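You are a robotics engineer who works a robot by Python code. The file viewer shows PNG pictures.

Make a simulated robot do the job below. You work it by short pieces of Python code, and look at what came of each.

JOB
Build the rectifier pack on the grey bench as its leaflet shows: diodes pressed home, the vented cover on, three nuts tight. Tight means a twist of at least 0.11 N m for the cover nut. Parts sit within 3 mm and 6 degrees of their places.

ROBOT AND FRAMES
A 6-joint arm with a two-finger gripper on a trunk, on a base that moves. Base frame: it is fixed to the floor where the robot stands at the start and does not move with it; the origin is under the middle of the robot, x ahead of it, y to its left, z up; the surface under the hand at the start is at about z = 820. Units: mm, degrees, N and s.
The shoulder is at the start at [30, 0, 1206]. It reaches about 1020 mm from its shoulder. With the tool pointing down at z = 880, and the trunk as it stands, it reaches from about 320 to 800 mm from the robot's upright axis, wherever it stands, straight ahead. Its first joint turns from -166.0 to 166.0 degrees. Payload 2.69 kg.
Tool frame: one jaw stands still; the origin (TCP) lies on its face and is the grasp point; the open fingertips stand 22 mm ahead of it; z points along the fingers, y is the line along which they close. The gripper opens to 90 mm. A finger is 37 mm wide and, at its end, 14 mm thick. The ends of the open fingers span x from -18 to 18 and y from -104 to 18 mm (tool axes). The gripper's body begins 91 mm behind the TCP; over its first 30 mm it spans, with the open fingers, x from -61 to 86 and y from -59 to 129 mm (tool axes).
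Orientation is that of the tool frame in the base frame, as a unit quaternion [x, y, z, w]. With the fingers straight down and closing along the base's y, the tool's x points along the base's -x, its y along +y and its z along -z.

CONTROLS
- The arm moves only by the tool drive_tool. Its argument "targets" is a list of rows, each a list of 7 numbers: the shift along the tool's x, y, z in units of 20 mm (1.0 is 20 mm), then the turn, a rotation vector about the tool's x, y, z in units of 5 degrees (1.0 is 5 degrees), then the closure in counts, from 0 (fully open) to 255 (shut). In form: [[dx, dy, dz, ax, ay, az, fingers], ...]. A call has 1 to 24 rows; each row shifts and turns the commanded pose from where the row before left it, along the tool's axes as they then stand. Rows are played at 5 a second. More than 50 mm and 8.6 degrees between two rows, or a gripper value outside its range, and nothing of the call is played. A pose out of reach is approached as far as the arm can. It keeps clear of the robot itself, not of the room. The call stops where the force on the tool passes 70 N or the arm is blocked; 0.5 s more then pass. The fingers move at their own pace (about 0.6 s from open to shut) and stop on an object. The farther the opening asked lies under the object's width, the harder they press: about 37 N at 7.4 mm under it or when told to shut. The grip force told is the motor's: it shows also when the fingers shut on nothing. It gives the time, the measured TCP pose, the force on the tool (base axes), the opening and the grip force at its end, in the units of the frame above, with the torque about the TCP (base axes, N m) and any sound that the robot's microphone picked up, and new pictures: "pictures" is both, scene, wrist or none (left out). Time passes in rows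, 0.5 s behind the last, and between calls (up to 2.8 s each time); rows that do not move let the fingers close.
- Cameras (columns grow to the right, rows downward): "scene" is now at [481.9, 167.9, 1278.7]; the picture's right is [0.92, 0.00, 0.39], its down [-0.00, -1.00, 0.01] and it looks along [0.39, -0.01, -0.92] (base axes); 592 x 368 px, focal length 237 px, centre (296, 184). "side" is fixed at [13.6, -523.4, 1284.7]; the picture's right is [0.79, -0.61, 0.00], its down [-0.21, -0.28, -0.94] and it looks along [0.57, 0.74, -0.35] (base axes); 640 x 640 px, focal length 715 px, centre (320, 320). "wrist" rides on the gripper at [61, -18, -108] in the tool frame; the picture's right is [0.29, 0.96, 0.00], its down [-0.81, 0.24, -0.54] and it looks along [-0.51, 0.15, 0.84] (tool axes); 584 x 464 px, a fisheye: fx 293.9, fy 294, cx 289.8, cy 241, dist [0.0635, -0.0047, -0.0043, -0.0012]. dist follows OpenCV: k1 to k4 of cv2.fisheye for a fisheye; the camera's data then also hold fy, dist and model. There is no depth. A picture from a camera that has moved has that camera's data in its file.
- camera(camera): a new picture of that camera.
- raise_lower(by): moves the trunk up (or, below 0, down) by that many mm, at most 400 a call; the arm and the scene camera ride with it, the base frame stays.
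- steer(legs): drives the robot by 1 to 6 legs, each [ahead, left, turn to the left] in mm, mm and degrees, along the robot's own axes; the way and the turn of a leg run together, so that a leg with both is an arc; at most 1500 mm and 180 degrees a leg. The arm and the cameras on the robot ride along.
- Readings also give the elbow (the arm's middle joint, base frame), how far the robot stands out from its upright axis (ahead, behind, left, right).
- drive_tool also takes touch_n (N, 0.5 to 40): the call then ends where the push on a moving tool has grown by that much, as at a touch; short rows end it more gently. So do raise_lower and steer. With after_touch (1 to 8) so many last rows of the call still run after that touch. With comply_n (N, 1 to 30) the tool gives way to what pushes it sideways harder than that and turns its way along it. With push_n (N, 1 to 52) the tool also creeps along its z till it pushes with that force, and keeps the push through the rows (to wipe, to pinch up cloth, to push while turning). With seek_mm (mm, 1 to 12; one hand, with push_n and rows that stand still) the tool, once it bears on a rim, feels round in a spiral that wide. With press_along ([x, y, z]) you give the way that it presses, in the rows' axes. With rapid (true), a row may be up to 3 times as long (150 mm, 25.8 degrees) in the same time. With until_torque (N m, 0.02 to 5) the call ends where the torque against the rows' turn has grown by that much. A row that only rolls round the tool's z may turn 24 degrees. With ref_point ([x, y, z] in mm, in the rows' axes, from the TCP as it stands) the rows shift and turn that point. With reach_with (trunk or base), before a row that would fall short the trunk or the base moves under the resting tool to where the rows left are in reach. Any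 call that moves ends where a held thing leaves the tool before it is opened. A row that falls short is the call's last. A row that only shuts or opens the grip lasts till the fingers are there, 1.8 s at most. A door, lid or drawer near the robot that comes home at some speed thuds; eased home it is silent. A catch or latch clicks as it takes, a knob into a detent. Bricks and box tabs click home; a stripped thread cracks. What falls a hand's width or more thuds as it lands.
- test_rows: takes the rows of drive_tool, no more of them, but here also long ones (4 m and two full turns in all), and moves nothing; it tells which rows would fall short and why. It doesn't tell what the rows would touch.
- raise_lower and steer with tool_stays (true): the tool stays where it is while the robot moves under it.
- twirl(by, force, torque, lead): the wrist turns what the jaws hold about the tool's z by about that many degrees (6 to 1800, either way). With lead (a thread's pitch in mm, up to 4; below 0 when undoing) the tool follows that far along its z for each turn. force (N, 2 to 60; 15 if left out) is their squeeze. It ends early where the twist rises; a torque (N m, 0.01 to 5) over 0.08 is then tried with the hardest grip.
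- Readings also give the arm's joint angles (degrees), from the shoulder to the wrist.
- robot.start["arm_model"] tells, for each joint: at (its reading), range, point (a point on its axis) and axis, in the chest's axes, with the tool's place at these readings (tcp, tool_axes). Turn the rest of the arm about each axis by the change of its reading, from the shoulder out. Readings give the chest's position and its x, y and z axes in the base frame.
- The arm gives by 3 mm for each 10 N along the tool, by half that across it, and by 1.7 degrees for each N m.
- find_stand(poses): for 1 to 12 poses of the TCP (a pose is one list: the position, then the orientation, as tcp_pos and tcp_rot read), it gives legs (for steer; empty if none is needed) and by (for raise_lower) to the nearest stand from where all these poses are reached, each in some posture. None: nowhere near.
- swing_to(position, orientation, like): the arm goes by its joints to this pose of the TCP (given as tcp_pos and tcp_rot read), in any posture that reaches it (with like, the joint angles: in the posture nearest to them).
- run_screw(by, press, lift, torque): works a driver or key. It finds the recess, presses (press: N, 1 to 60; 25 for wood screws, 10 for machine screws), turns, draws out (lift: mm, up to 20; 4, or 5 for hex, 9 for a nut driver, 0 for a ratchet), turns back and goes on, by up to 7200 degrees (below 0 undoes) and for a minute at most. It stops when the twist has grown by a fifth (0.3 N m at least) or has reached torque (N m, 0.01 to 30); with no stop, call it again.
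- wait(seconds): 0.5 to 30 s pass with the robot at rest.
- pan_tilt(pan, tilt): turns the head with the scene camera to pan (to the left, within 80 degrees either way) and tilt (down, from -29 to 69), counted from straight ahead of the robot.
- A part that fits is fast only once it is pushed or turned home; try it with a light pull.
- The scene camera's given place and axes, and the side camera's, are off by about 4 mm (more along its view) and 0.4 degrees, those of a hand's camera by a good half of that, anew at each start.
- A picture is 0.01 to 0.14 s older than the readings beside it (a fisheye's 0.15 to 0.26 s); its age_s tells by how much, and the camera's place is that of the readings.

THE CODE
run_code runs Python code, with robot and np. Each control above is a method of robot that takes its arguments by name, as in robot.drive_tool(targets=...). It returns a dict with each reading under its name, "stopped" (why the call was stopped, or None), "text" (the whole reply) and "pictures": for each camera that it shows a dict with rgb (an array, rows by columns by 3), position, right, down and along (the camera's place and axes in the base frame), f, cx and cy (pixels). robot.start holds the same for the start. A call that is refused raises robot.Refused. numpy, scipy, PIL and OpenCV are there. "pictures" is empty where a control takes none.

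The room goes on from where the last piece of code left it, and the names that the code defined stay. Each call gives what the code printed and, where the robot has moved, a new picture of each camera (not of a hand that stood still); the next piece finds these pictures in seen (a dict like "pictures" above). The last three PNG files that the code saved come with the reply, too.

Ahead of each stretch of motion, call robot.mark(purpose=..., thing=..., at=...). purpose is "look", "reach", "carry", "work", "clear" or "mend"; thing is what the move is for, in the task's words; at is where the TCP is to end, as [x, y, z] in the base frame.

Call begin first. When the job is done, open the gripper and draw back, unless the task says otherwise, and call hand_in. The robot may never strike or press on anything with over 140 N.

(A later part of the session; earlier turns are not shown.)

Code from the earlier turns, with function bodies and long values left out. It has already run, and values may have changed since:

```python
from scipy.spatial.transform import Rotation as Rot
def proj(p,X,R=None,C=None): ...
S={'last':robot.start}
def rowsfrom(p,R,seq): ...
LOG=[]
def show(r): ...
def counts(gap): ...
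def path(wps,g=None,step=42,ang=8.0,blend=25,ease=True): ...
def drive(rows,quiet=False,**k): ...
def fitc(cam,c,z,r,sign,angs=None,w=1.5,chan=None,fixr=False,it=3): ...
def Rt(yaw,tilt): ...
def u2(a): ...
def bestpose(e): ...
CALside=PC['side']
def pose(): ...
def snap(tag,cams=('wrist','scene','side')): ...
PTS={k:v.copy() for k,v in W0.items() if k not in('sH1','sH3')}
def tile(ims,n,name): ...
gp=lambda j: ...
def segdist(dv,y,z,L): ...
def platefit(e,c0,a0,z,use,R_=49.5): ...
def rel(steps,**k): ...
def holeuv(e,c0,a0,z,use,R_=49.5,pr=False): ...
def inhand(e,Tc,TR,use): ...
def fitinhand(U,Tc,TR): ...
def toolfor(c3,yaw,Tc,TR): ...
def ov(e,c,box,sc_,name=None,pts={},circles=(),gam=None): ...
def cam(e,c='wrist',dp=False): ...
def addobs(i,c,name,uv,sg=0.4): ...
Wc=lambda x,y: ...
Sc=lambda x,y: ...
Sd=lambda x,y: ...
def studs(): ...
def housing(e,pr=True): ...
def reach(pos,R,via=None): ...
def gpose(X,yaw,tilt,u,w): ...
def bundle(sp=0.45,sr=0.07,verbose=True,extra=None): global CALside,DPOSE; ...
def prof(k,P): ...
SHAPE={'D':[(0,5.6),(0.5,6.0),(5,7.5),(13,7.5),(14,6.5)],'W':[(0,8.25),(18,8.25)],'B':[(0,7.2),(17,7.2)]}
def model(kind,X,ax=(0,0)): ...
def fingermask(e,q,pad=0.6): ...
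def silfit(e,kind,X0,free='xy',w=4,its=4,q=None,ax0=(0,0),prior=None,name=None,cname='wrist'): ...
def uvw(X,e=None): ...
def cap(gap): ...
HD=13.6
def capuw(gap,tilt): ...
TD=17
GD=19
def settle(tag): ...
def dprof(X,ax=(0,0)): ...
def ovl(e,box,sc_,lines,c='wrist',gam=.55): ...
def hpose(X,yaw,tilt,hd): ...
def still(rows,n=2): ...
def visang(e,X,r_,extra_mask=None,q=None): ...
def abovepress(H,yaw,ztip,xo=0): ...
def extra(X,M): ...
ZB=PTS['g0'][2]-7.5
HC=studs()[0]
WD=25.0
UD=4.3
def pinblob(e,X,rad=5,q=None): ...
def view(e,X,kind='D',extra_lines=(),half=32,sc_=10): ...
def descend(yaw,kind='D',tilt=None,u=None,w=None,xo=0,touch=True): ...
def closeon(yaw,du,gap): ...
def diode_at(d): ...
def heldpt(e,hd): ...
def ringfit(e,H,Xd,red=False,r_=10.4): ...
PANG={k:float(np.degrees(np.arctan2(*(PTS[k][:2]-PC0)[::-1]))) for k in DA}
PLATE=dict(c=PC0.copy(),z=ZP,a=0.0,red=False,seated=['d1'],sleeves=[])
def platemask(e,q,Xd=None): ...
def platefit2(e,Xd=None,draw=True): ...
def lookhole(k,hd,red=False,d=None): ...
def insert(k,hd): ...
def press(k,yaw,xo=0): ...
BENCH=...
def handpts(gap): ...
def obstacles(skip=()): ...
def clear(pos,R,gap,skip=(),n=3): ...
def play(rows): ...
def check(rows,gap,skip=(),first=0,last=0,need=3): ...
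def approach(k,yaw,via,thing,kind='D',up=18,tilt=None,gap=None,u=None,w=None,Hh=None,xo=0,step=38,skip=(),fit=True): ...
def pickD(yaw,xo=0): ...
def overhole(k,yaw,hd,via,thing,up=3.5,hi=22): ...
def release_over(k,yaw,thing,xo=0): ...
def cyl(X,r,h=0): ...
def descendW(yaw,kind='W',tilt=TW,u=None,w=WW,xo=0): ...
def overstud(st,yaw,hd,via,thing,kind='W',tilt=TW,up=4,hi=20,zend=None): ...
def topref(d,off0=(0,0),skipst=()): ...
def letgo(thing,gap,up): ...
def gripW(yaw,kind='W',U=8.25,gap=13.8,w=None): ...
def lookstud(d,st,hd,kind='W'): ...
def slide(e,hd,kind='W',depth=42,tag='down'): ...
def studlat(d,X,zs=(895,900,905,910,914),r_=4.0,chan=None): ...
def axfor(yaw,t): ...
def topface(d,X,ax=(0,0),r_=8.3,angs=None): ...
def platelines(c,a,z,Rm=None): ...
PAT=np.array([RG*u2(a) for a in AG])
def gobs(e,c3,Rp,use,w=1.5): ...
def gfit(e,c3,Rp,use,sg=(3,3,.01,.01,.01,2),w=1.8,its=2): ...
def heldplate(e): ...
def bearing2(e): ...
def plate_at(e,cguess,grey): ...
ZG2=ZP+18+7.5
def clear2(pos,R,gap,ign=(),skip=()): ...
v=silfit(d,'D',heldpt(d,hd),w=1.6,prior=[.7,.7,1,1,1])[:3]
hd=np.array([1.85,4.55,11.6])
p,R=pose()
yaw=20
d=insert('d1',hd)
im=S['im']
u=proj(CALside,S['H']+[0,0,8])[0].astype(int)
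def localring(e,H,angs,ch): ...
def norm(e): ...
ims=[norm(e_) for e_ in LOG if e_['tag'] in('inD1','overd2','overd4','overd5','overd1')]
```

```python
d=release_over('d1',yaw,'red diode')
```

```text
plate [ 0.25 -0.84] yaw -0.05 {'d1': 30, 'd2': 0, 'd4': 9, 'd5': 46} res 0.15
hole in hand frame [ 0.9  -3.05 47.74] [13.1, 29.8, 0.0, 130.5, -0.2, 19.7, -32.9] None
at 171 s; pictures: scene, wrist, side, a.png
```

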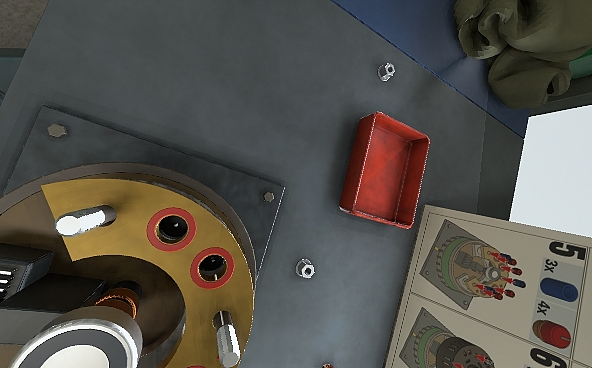

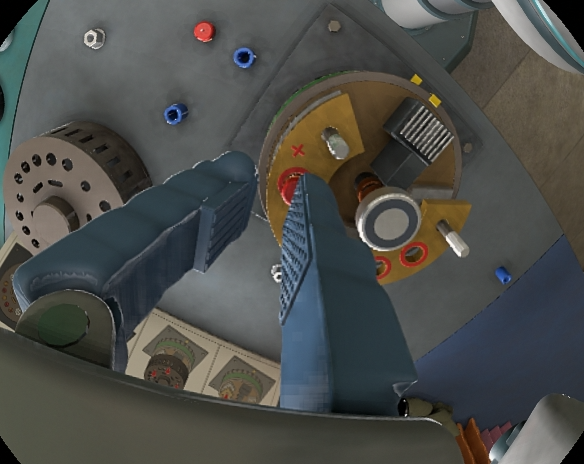

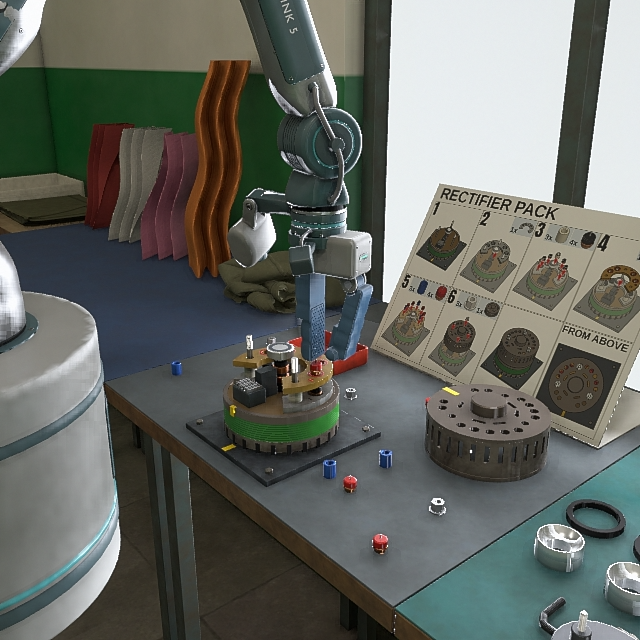

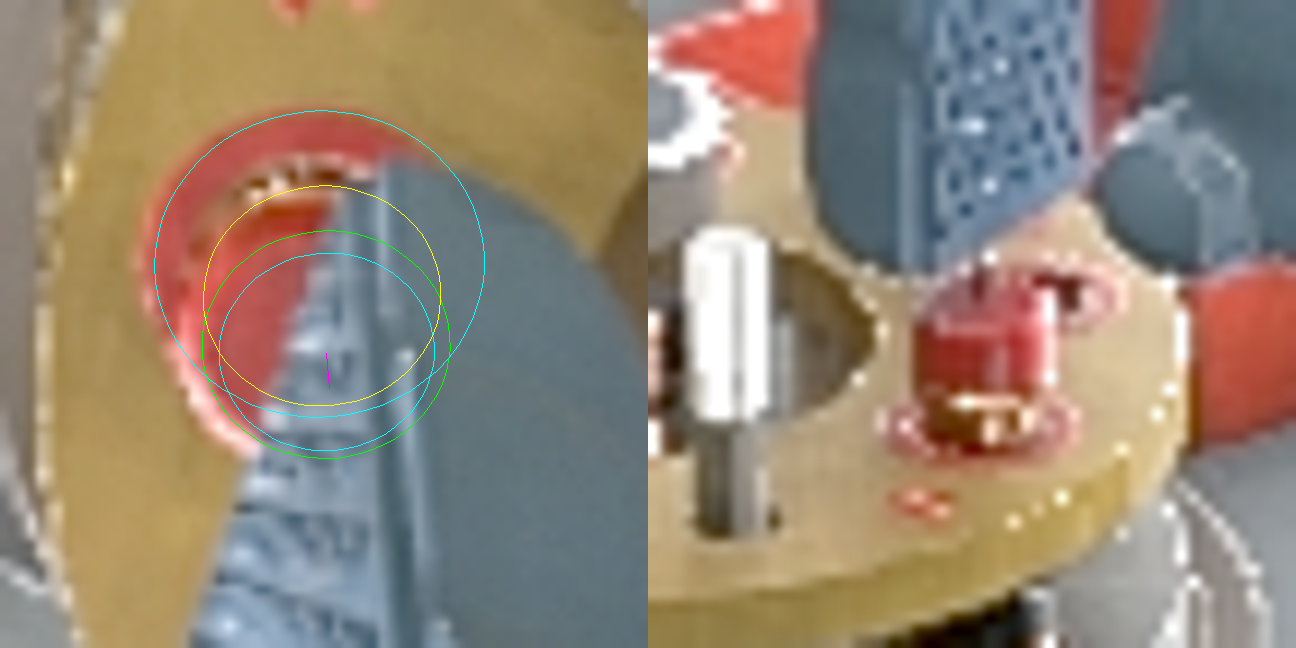

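```python
S['H']=S['H']+0.7*u2(yaw-90);dPre=d
H=S['H'];pg,Rg=abovepress(H,yaw,0,0);p,R=pose();dxy=(pg-p)[:2];g=S['g']
r=rel([(*dxy,-0.7,g)]+[(0,0,-1.5,g)]*10,touch_n=5,quiet=True);d=snap('press5')
print([l for l in r['text'].split('\n') if 'heard' in l],r['stopped'] and r['stopped'][:18],r['contact_force'],'TCP over plate',pose()[0][2]-H[2])
tile([ov(e_,'side',(225,325,345,415),5.3,gam=.7) for e_ in(dPre,d)],2,'a.png')
```

```text
[] stopped in row 6:  [0.1, -0.6, -0.5] TCP over plate 44.051821082565425
at 173 s; pictures: scene, wrist, side, a.png
```

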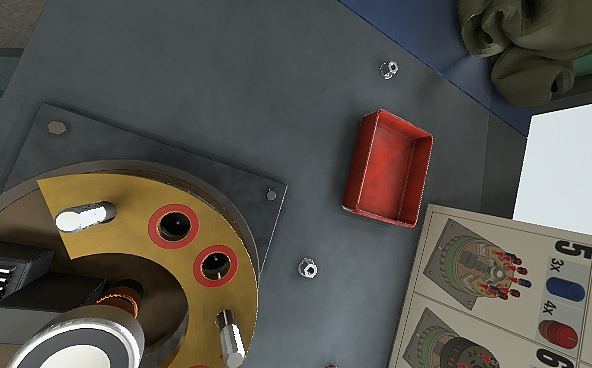

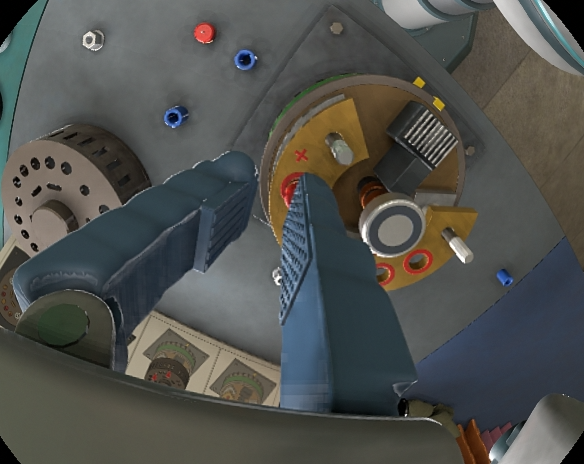

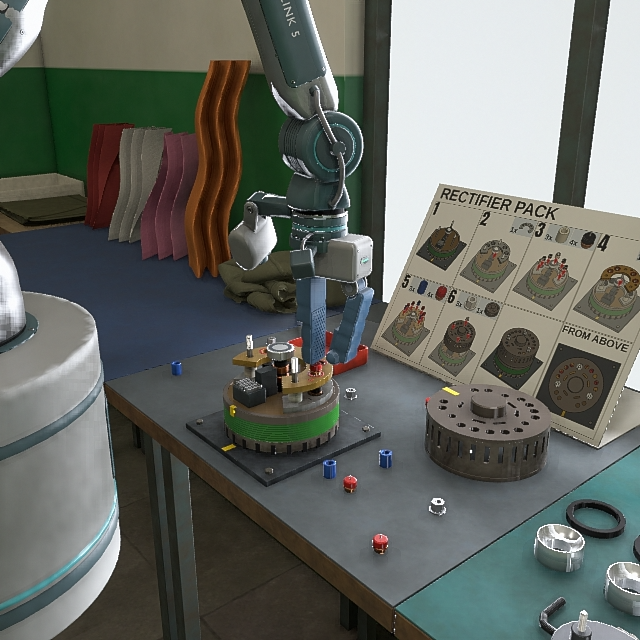

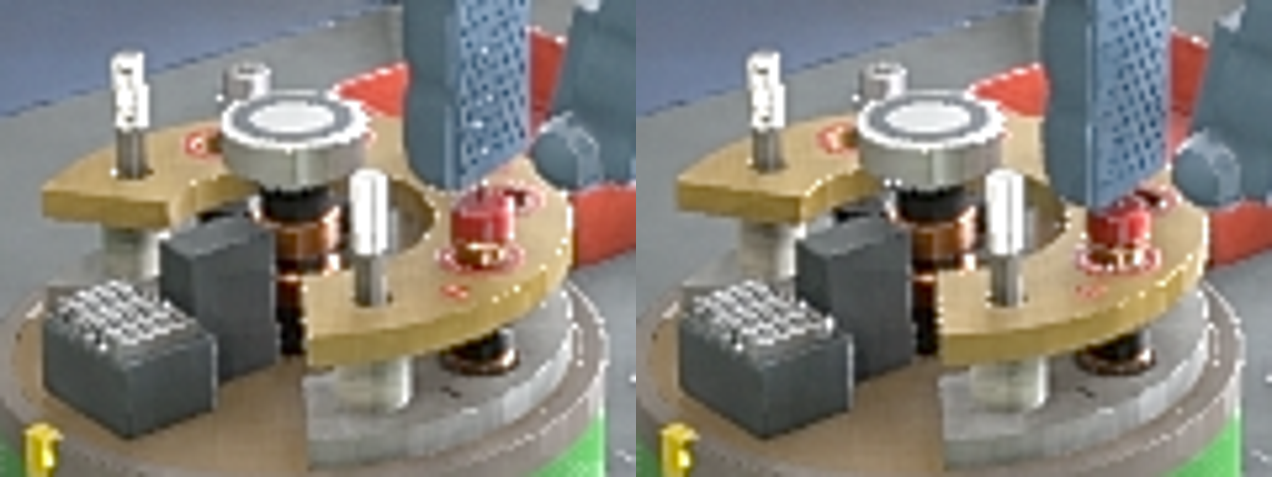

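```python
r=rel([(0,0,-1.5,g)]*12,touch_n=20,quiet=True);d=snap('pressedRd1')
print([l for l in r['text'].split('\n') if 'heard' in l],r['stopped'] and r['stopped'][:18],r['contact_force'],'TCP over plate',pose()[0][2]-H[2])
tile([ov(e_,'side',(225,325,345,415),5.3,gam=.7) for e_ in(dPre,d)],2,'a.png')
```

```text
['heard: snap'] stopped in row 12: [0.9, -0.8, 3.5] TCP over plate 36.57269620834177
at 175 s; pictures: scene, wrist, side, a.png
```

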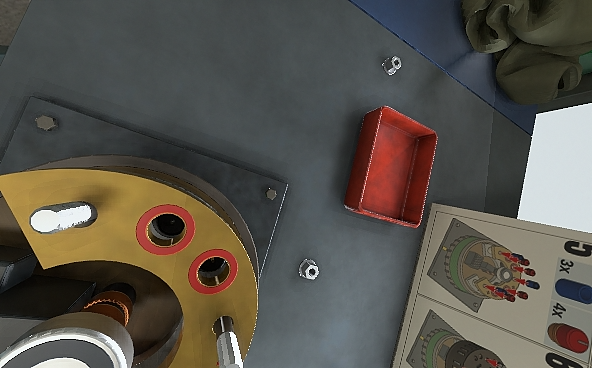

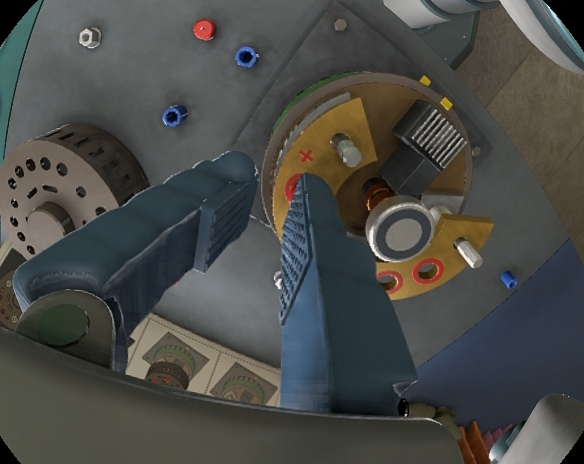

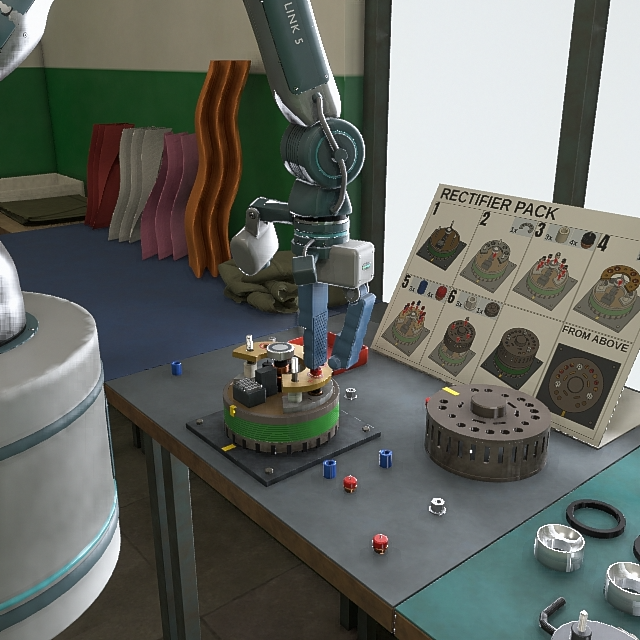

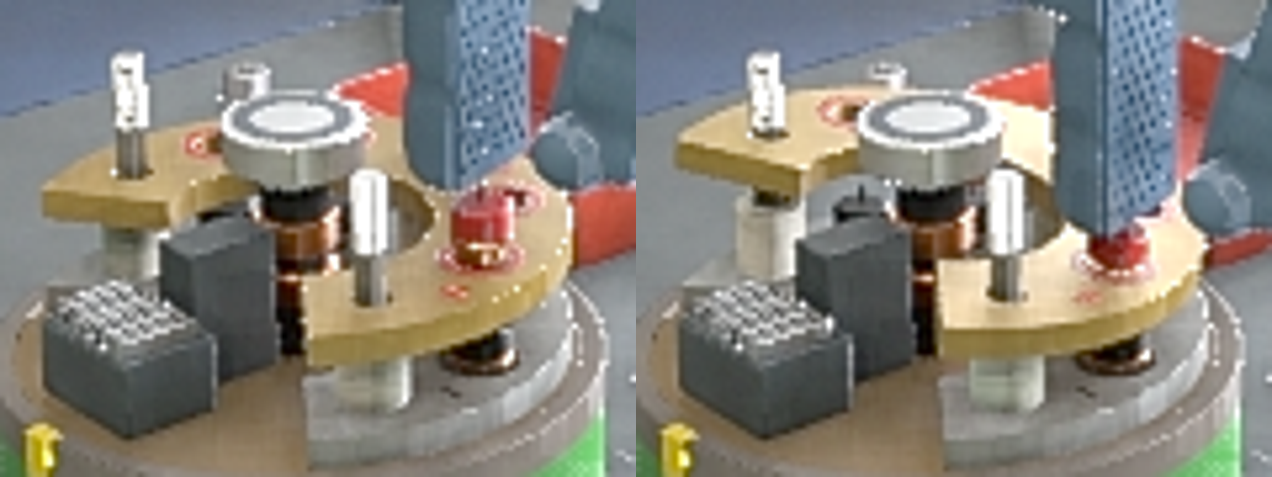

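```python
PLATE['seated']=['d1'];S['more']['d1']=(HC+50*u2(PANG['d1'])[:2],7.6,ZG2,ZG2+8.6)
def nextdiode(k,yaw,via,skip=(),ease=True,xo=0):
    p,R=pose();g0=S['g']
    pg,Rg=hpose(np.r_[PTS[k][:2],ZB],yaw,TD,(xo,UD+.8,WD))
    pre=rowsfrom(p,R,[(p+[0,0,z],R,g0) for z in(1.2,2.6,5)]) if ease else []
    p1=p+[0,0,5*ease]
    real=globals()['pose'];globals()['pose']=lambda:(p1,R)
    try:rows=path(via(p1,R,pg,Rg)+[(pg+[0,0,46],Rg),(pg+[0,0,18],Rg)],counts(GD),step=38,blend=22)
    finally:globals()['pose']=real
    rows=still(pre+rows)
    print([clear(*x,GD,[k],1)[0] for x in play(rows)]);check(rows,GD,[k,*skip],first=len(pre))
    robot.mark(purpose='reach',thing='red diode',at=[float(x) for x in pg])
    r=drive(rows,quiet=True);print(r['stopped'],[l for l in r['text'].split('\n') if 'heard' in l]);d=snap('pre'+k)
    v=silfit(d,'D',np.r_[PTS[k][:2],ZB+HD]);print('offset from plan',uvw(v)-[xo,UD+.8,WD+18-HD],'pin',pinblob(d,v[:3],rad=4)[0]-v[:3]);S['v']=v[:3]
    tile([S['im'],ov(d,'side',(225,315,345,435),640/120,gam=.7)],2,'a.png');return d
yaw=72
d=nextdiode('R2',yaw,lambda p,R,pg,Rg:[(p+[0,-1,22],R),(np.array([485,45,975.]),Rt(55,12)),(pg+[0,3,85],Rg)])
```

```text
[(4.2, 'd1'), (5.6, 'd1'), (8.0, 'd1'), (12.8, 'SR'), (14.4, 'SR'), (22.9, 'SR'), (28.9, 'SR'), (35.1, 'SR'), (45.3, 'SR'), (51.4, 'gp1'), (61.2, 'gp1'), (51.9, 'B1'), (19.9, 'B1'), (12.0, 'B1'), (12.0, 'B1'), (12.0, 'B1')]
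rows 16 least clearance (11.6, 'SR', 4) every row is in reach
None []
fit [472.53  11.19 830.88   0.     0.  ] n 40 med 0.29
offset from plan [-2.33  1.49 -0.89] pin [ 0.18 -0.2   0.  ]
at 179 s; pictures: scene, wrist, side, a.png
```

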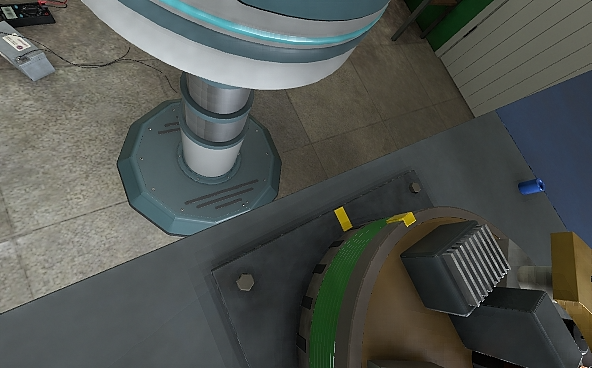

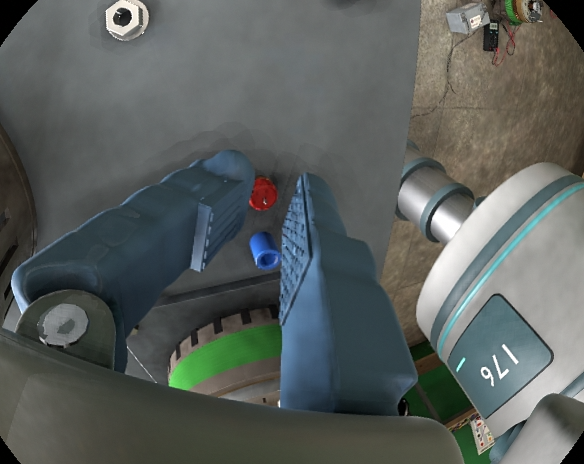

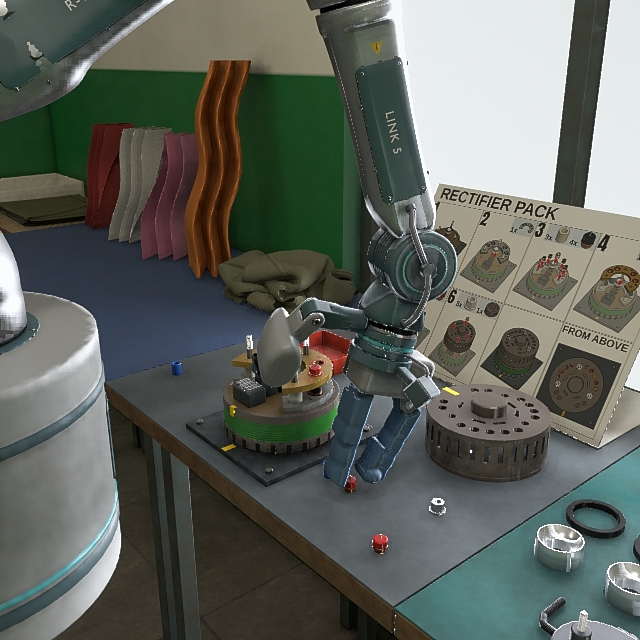

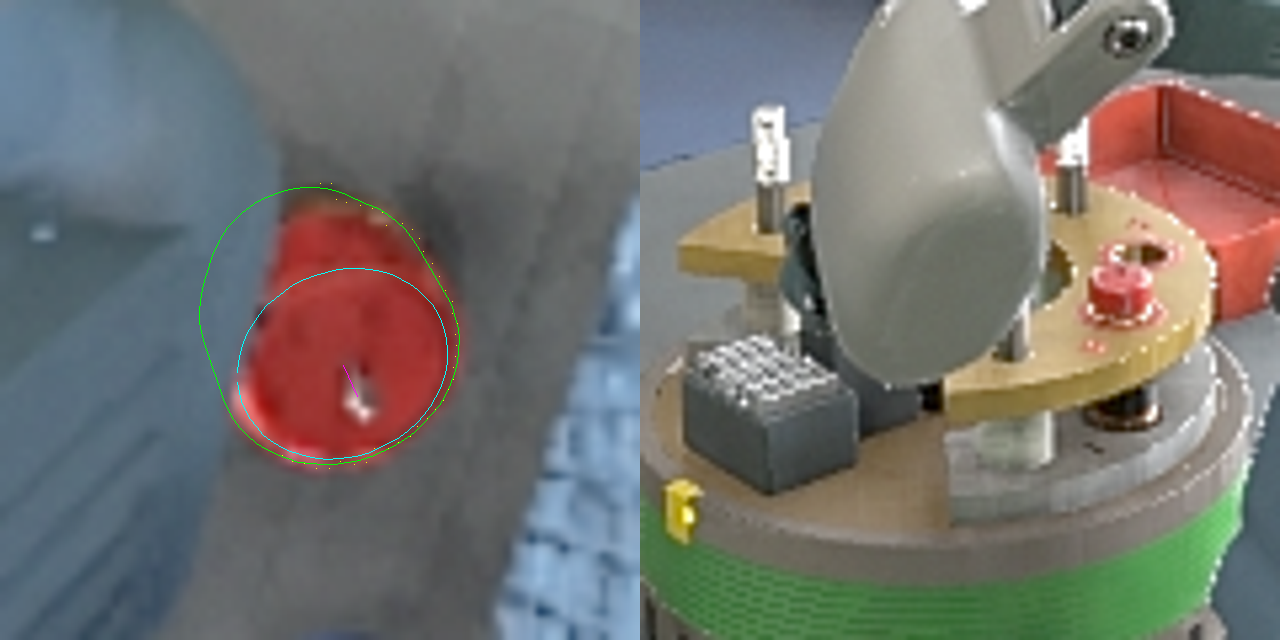

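```python
UD=4.55
def pickR(yaw,xo=0):
    d=descend(yaw,xo=xo);v=silfit(d,'D',np.r_[S['v'][:2],ZB+HD],w=3)[:3];im1=S['im'];hx=uvw(v);print('before closing',hx);du=hx[1]-UD+0.05
    if abs(du)>2.3: im1.save('a.png');raise RuntimeError('check')
    d=closeon(yaw,du,11.6);hd=np.array([hx[0],4.7,11.6]);v=silfit(d,'D',heldpt(d,hd),w=1.6,prior=[.7,.7,1,1,1])[:3];print('in hand',uvw(v),'pin',uvw(pinblob(d,v,rad=4)[0]));hd=(hd+uvw(v))/2
    tile([im1,view(d,heldpt(d,hd))],2,'a.png');return d,hd
d,hd=pickR(yaw);print(hd)
```

```text
stopped in row 8: th [0.5, 0.5, 1.5] [-0.01, -0.04, 0.04] dz 0.4194656129518535
fit [472.81  11.2  830.88   0.     0.  ] n 47 med 0.31
before closing [ 0.12  4.17 12.04]
gap 14.2 grip 14.5 [0.1, 0.0, -1.0] None
fit [472.62  10.22 831.57   0.     0.  ] n 30 med 0.35
in hand [ 0.99  5.22 11.6 ] pin [ 2.37  6.37 11.6 ]
[ 0.55  4.96 11.6 ]
at 182 s; pictures: scene, wrist, side, a.png
```

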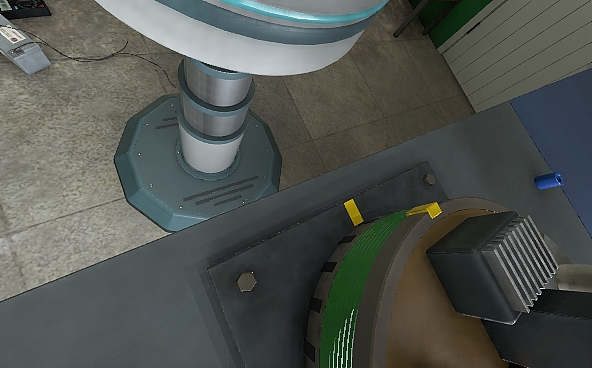

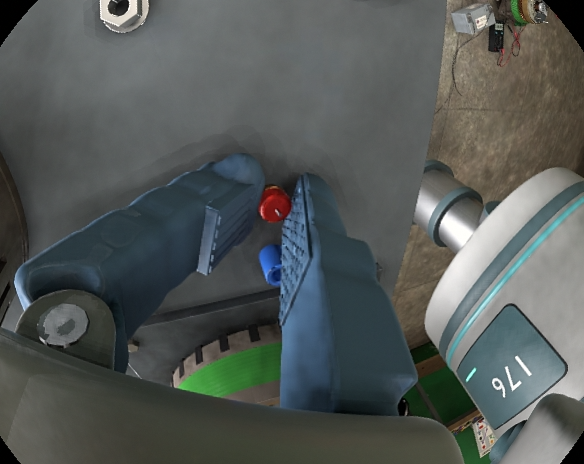

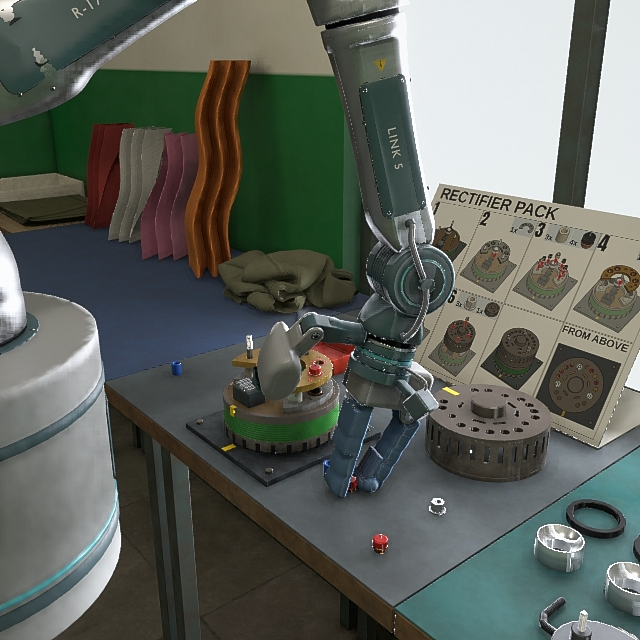

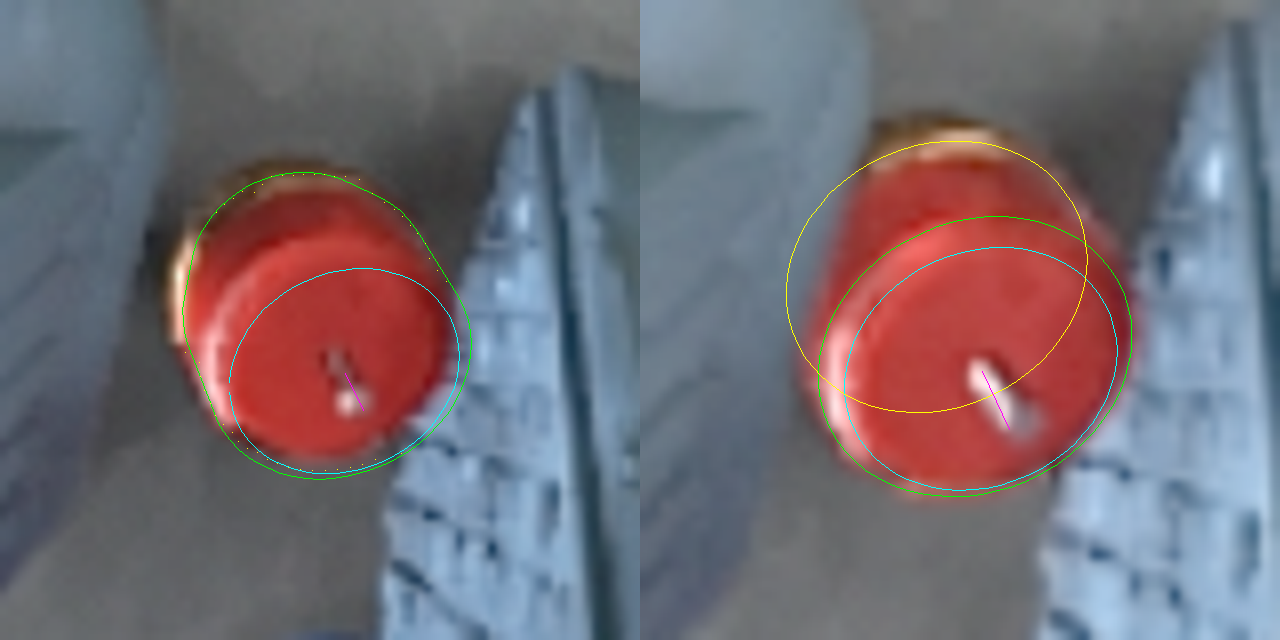

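```python
hd=np.array([0.95,4.9,11.6]);del BENCH['R2']
p,R=pose();yaw=66
d=overhole('d2',yaw,hd,lambda pg,Rg:[(p+[0,0,60],R),(np.array([490,35,968.]),R),(np.array([524,128,980.]),Rg)],'red diode',hi=26)
im=S['im'];H=S['H'];f=localring(d,H,np.arange(yaw+100,yaw+195,3),[-1,1.6,0]);print('local ring - diode',f[0]-S['Xd'][:2],f[2:])
im.save('a.png')
```

```text
rows 11 least clearance (4.8, 'gp10', 8) every row is in reach
None 14.2 [10.6, 39.5, 0.0, 116.1, 5.8, 41.1, -81.8]
fit [534.86 145.69 928.94   0.     0.  ] n 31 med 0.3
in hand: outline [ 1.07  5.09 11.6 ] pin [ 1.23  5.   11.6 ]
plate [-0.2  -0.12] yaw -0.14 {'d1': 38, 'd2': 18, 'd4': 0, 'd5': 0} res 0.05
hole - diode [-1.84 -0.41] height 3.1145718220551544
local ring - diode [-1.79 -0.33] (np.float64(0.05100296109474112), 32)
at 184 s; pictures: scene, wrist, side, a.png
```

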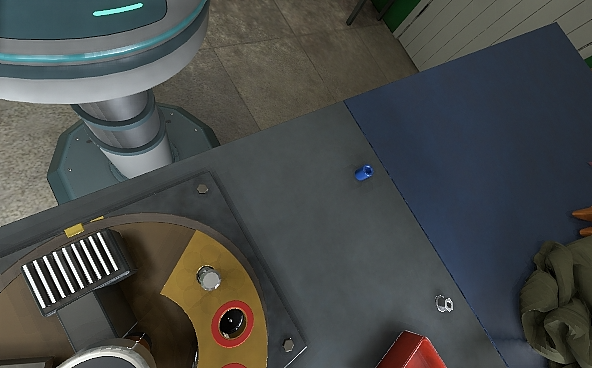

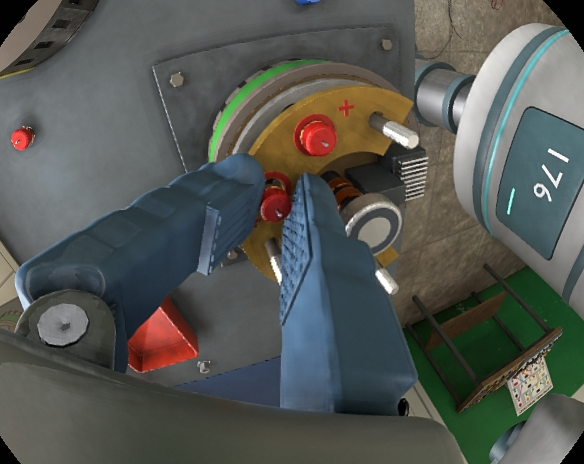

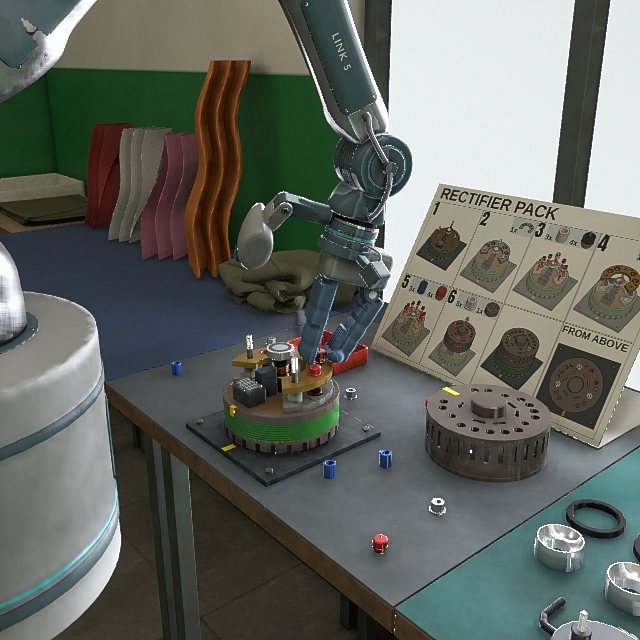

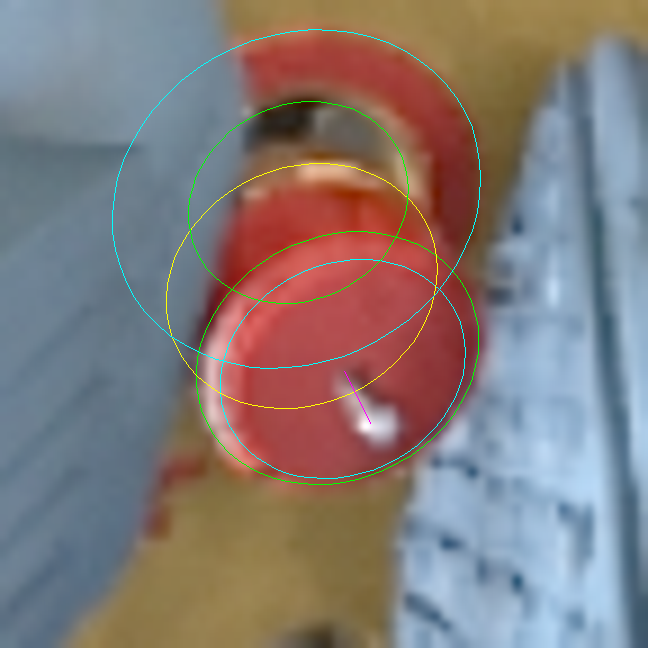

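```python
def insertR(k,hd,yaw,e=None):
    e=(S['H']-S['Xd'])[:2] if e is None else np.array(e);h=S['Xd'][2]-HD-S['H'][2];g=S['g'];z0=pose()[0][2];n=int(np.ceil(h+3.5))
    r=rel([(*e,-0.3,g),(0,0,-0.7,g)]+[(0,0,-1,g)]*n,touch_n=3,quiet=True);print(r['stopped'] and r['stopped'][:18],r['contact_force'],r['finger_gap'])
    d=lookhole(k,hd);print('went down',z0-pose()[0][2]);im=S['im']
    f=localring(d,S['H'],np.arange(yaw+100,yaw+195,3),[-1,1.6,0]);print('local ring - diode',f[0]-S['Xd'][:2],f[2:])
    u=proj(CALside,S['H']+[0,0,8])[0].astype(int)
    tile([im,ov(d,'side',(u[0]-27,u[1]-30,u[0]+27,u[1]+24),12,gam=.7)],2,'a.png');return d
d=insertR('d2',hd,yaw)
```

```text
stopped in row 4:  [3.7, 0.8, -0.7] 13.9
fit [532.43 146.32 929.24   0.     0.  ] n 30 med 0.33
in hand: outline [ 1.42  5.12 11.6 ] pin [ 1.03  5.45 11.6 ]
plate [-1.57  1.15] yaw -0.05 {'d1': 34, 'd2': 15, 'd4': 0, 'd5': 0} res 0.1
hole - diode [-0.8   0.15] height 3.411654199024042
went down -0.29708237696888773
local ring - diode [-0.78  0.42] (np.float64(0.05068204463156345), 32)
at 185 s; pictures: scene, wrist, side, a.png
```

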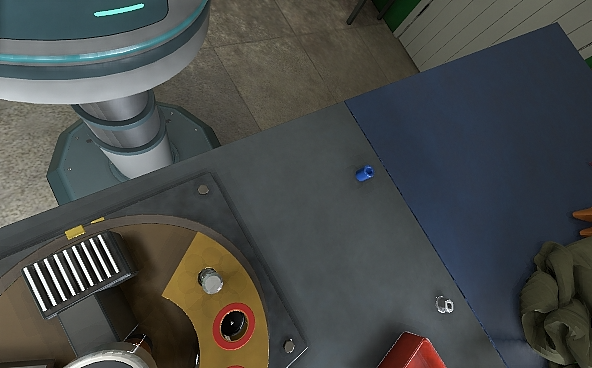

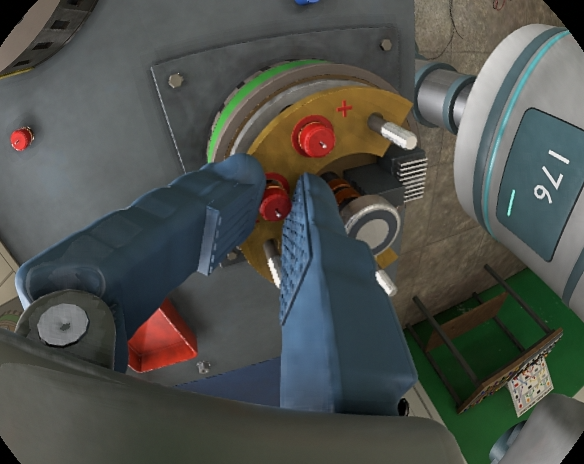

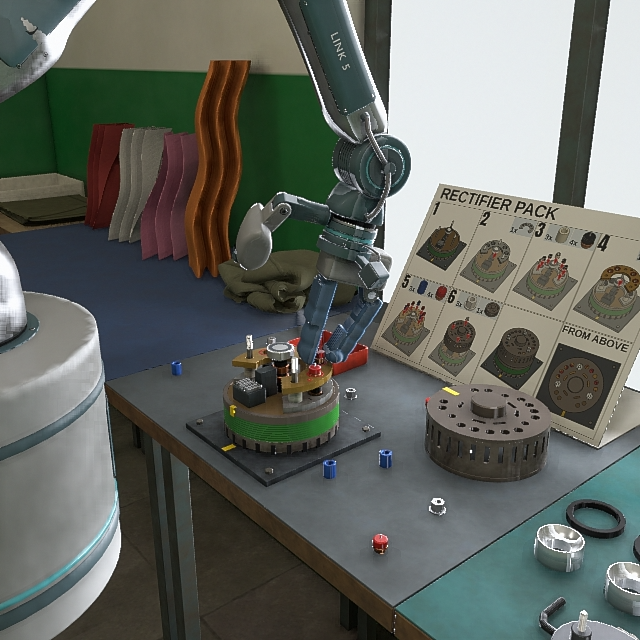

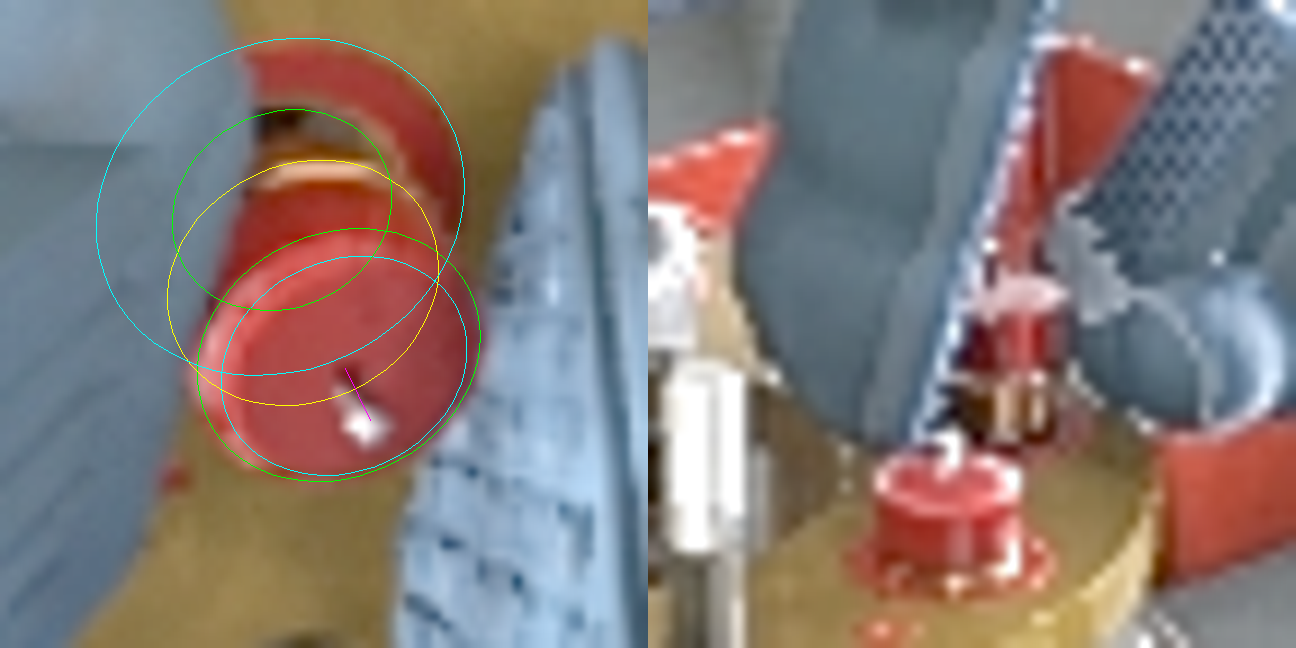

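```python
print(d['r']['text'])
p,R=bestpose(d);print(clear2(p,R,14,['gp']),clear(p,R,14))
L=platelines(HC,0,ZG2)
tile([ovl(e_,(225,315,365,425),7,[L[7],L[8],L[1],L[2]],c='side',gam=.7) for e_ in LOG[-2:]],1,'a.png')
tile([ov(e_,'wrist',(230,130,420,310),3.4,gam=.7) for e_ in LOG[-2:]],2,'b.png')
for e_ in LOG[-2:]:
    _=gfit(e_,np.r_[HC,ZG2],Rot.identity(),{'wrist':[1],'scene':[5]},sg=(3,3,3,2,2,.5));print(topref(e_))
```

```text
t: 185.4
tcp_pos: [528.7, 149.8, 941.0]
tcp_rot: [-0.541, 0.828, 0.124, -0.081]
contact_force: [3.7, 0.8, -0.7]
wrist_torque: [0.01, -0.04, 0.05]
finger_gap: 13.9
grasp_force: 12.8
joint angles: [10.7, 39.3, 0.0, 116.5, 5.9, 40.7, -82.0]
elbow: [403.5, 156.4, 1494.5]
joints allow a turn about the tool's z of: [250.0, -90.0]
trunk travel left (down, up): [-275.0, 265.0]
robot x, y, heading: [90.2, 211.7, -0.0]
stands out: [560.0, 270.0, 270.0, 270.0]
chest position: [94.3, 211.4, 1205.8]
chest axes: [[1.0, -0.0002, -0.0035], [0.0002, 1.0, 0.0004], [0.0035, -0.0004, 1.0]]
head pan, tilt: [-22.8, 0.5]
stopped in row 4: the force on the tool changed by as much as was asked; the commanded pose now lies on the row's line, as far along as the tool got
[(7.0, 'bearing'), (8.8, 'd1'), (9.1, 'SF')] [(4.7, 'gp5'), (4.7, 'gp6'), (4.7, 'gp7')]
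plate [487.99 167.16 912.38] [-0.38 -0.05  0.07] res [ 0.  -0.   0.1 -0. ]
bearing [ 0.46 -0.02] 14.67 0.12 62
bearing [ 0.43 -0.02] 9.46 0.13 72
[ 0.45 -0.02]
plate [486.95 168.2  913.07] [-0.69 -0.16  0.06] res [-0.  -0.   0.1  0. ]
bearing [-0.91  1.96] 14.88 0.12 55
bearing [-0.98  1.95] 9.61 0.12 72
[-0.95  1.96]
at 185 s; pictures: a.png, b.png
```

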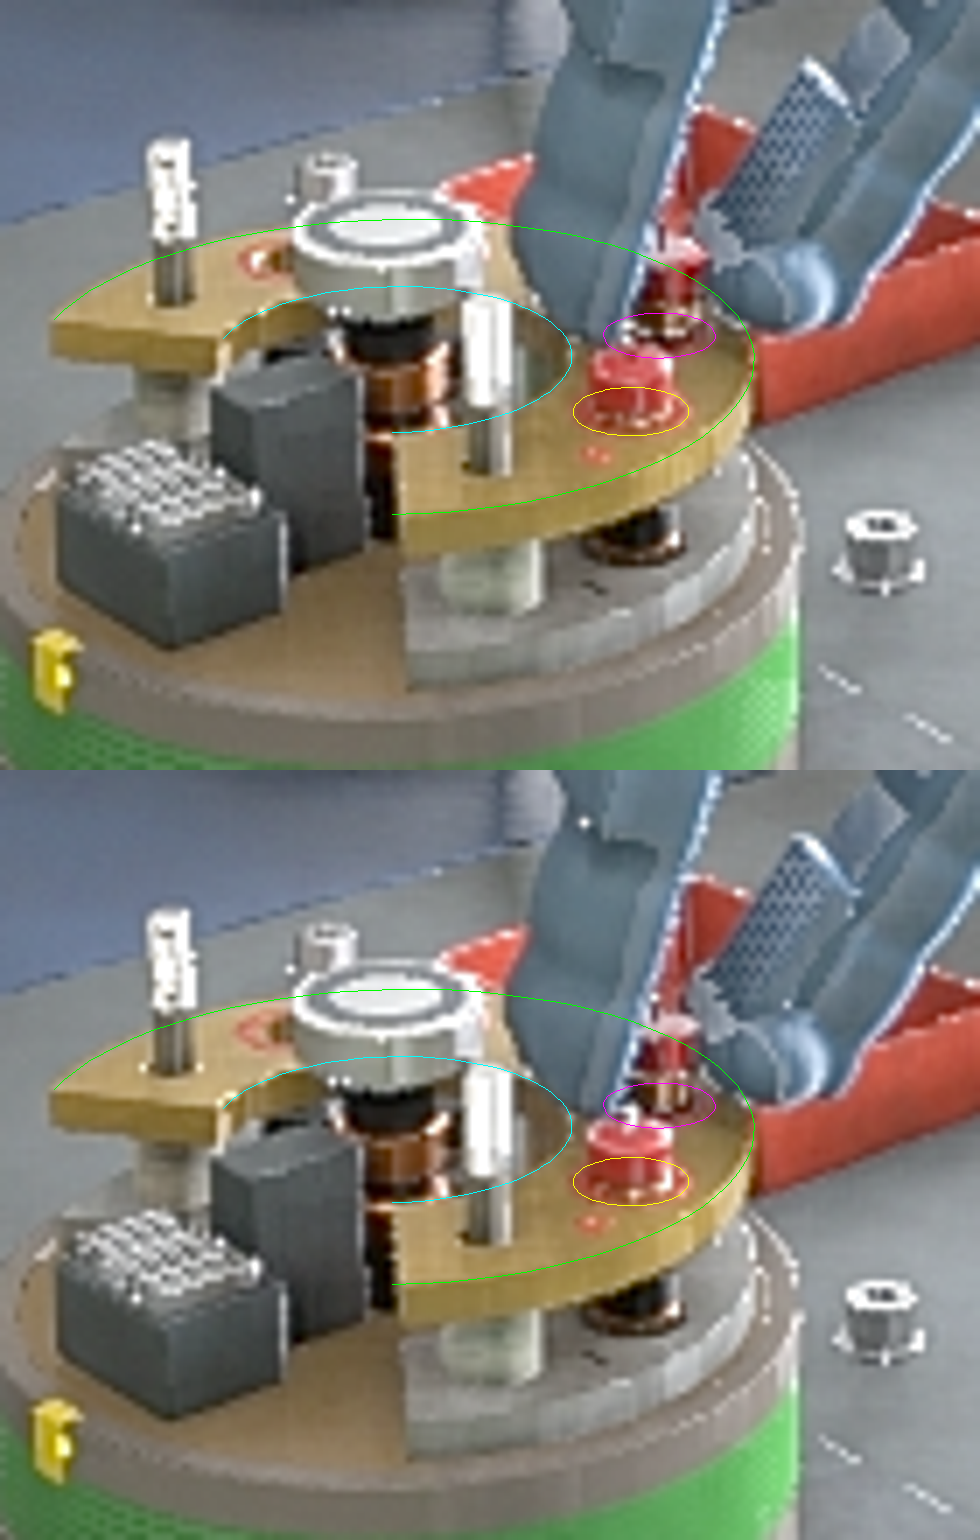

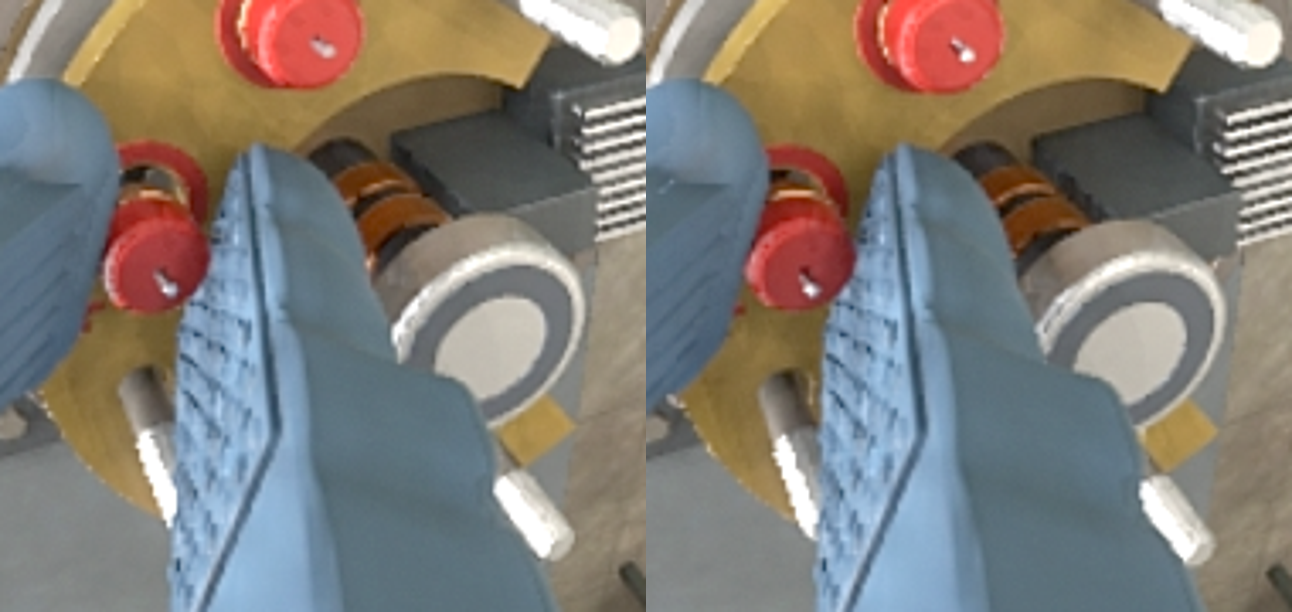

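```python
r=robot.wait(seconds=1.0);S['last']=r;show(r);d2_=snap('waitd2')
ims=[]
for e_ in (LOG[-3],d2_):
    c3_,Rp_=gfit(e_,np.r_[HC,ZG2],Rot.identity(),{'wrist':[1],'scene':[5]},sg=(3,3,3,.01,.01,.3))
    Hh_=c3_+Rp_.apply(PAT[2]);f=localring(e_,Hh_,np.arange(yaw+100,yaw+195,3),[-1,1.6,0])
    v=silfit(e_,'D',heldpt(e_,hd),free='xyt',w=1.4,prior=[.7,.7,1,5,5]);bot=v[:3]-13.6*Rot.from_rotvec(np.radians([v[3],v[4],0])).apply([0,0,1])
    print('ring',f[0]-Hh_[:2],'hole-top',np.r_[f[0],Hh_[2]]-v[:3],'hole-bottom',np.r_[f[0],Hh_[2]]-bot)
    u=proj(CALside,Hh_+[0,0,8])[0].astype(int) if not ims else u
    ims+=[S['im'],ov(e_,'side',(u[0]-16,u[1]-16,u[0]+16,u[1]+16),20,gam=.6)]
tile(ims,2,'a.png')
```

```text
{'stopped': None, 't': 186.4, 'tcp_pos': [528.7, 149.8, 941.0], 'tcp_rot': [-0.541, 0.828, 0.124, -0.081], 'contact_force': [3.7, 0.8, -0.9], 'wrist_torque': [-0.01, -0.13, 0.0], 'finger_gap': 13.9, 'grasp_force': 13.1, 'joint angles': [10.7, 39.3, 0.0, 116.6, 5.9, 40.7, -82.0]}
['mean force: [3.37, 1.18, -0.36]']
plate [487.91 167.21 912.6 ] [-0.   -0.    0.09] res [ 0.  -0.1  0.4  0. ]
fit [535.33 144.29 928.94  14.48   4.64] n 28 med 0.2
ring [ 0.39 -0.08] hole-top [ -2.23   0.96 -16.34] hole-bottom [-1.14 -2.43 -3.22]
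plate [486.8  168.24 913.54] [-0.   -0.    0.12] res [ 0.  -0.2  0.5  0. ]
fit [533.08 144.69 929.24  17.32   8.28] n 28 med 0.39
ring [ 0.32 -0.09] hole-top [ -1.14   1.62 -15.7 ] hole-bottom [ 0.79 -2.41 -2.86]
at 186 s; pictures: scene, wrist, side, a.png
```

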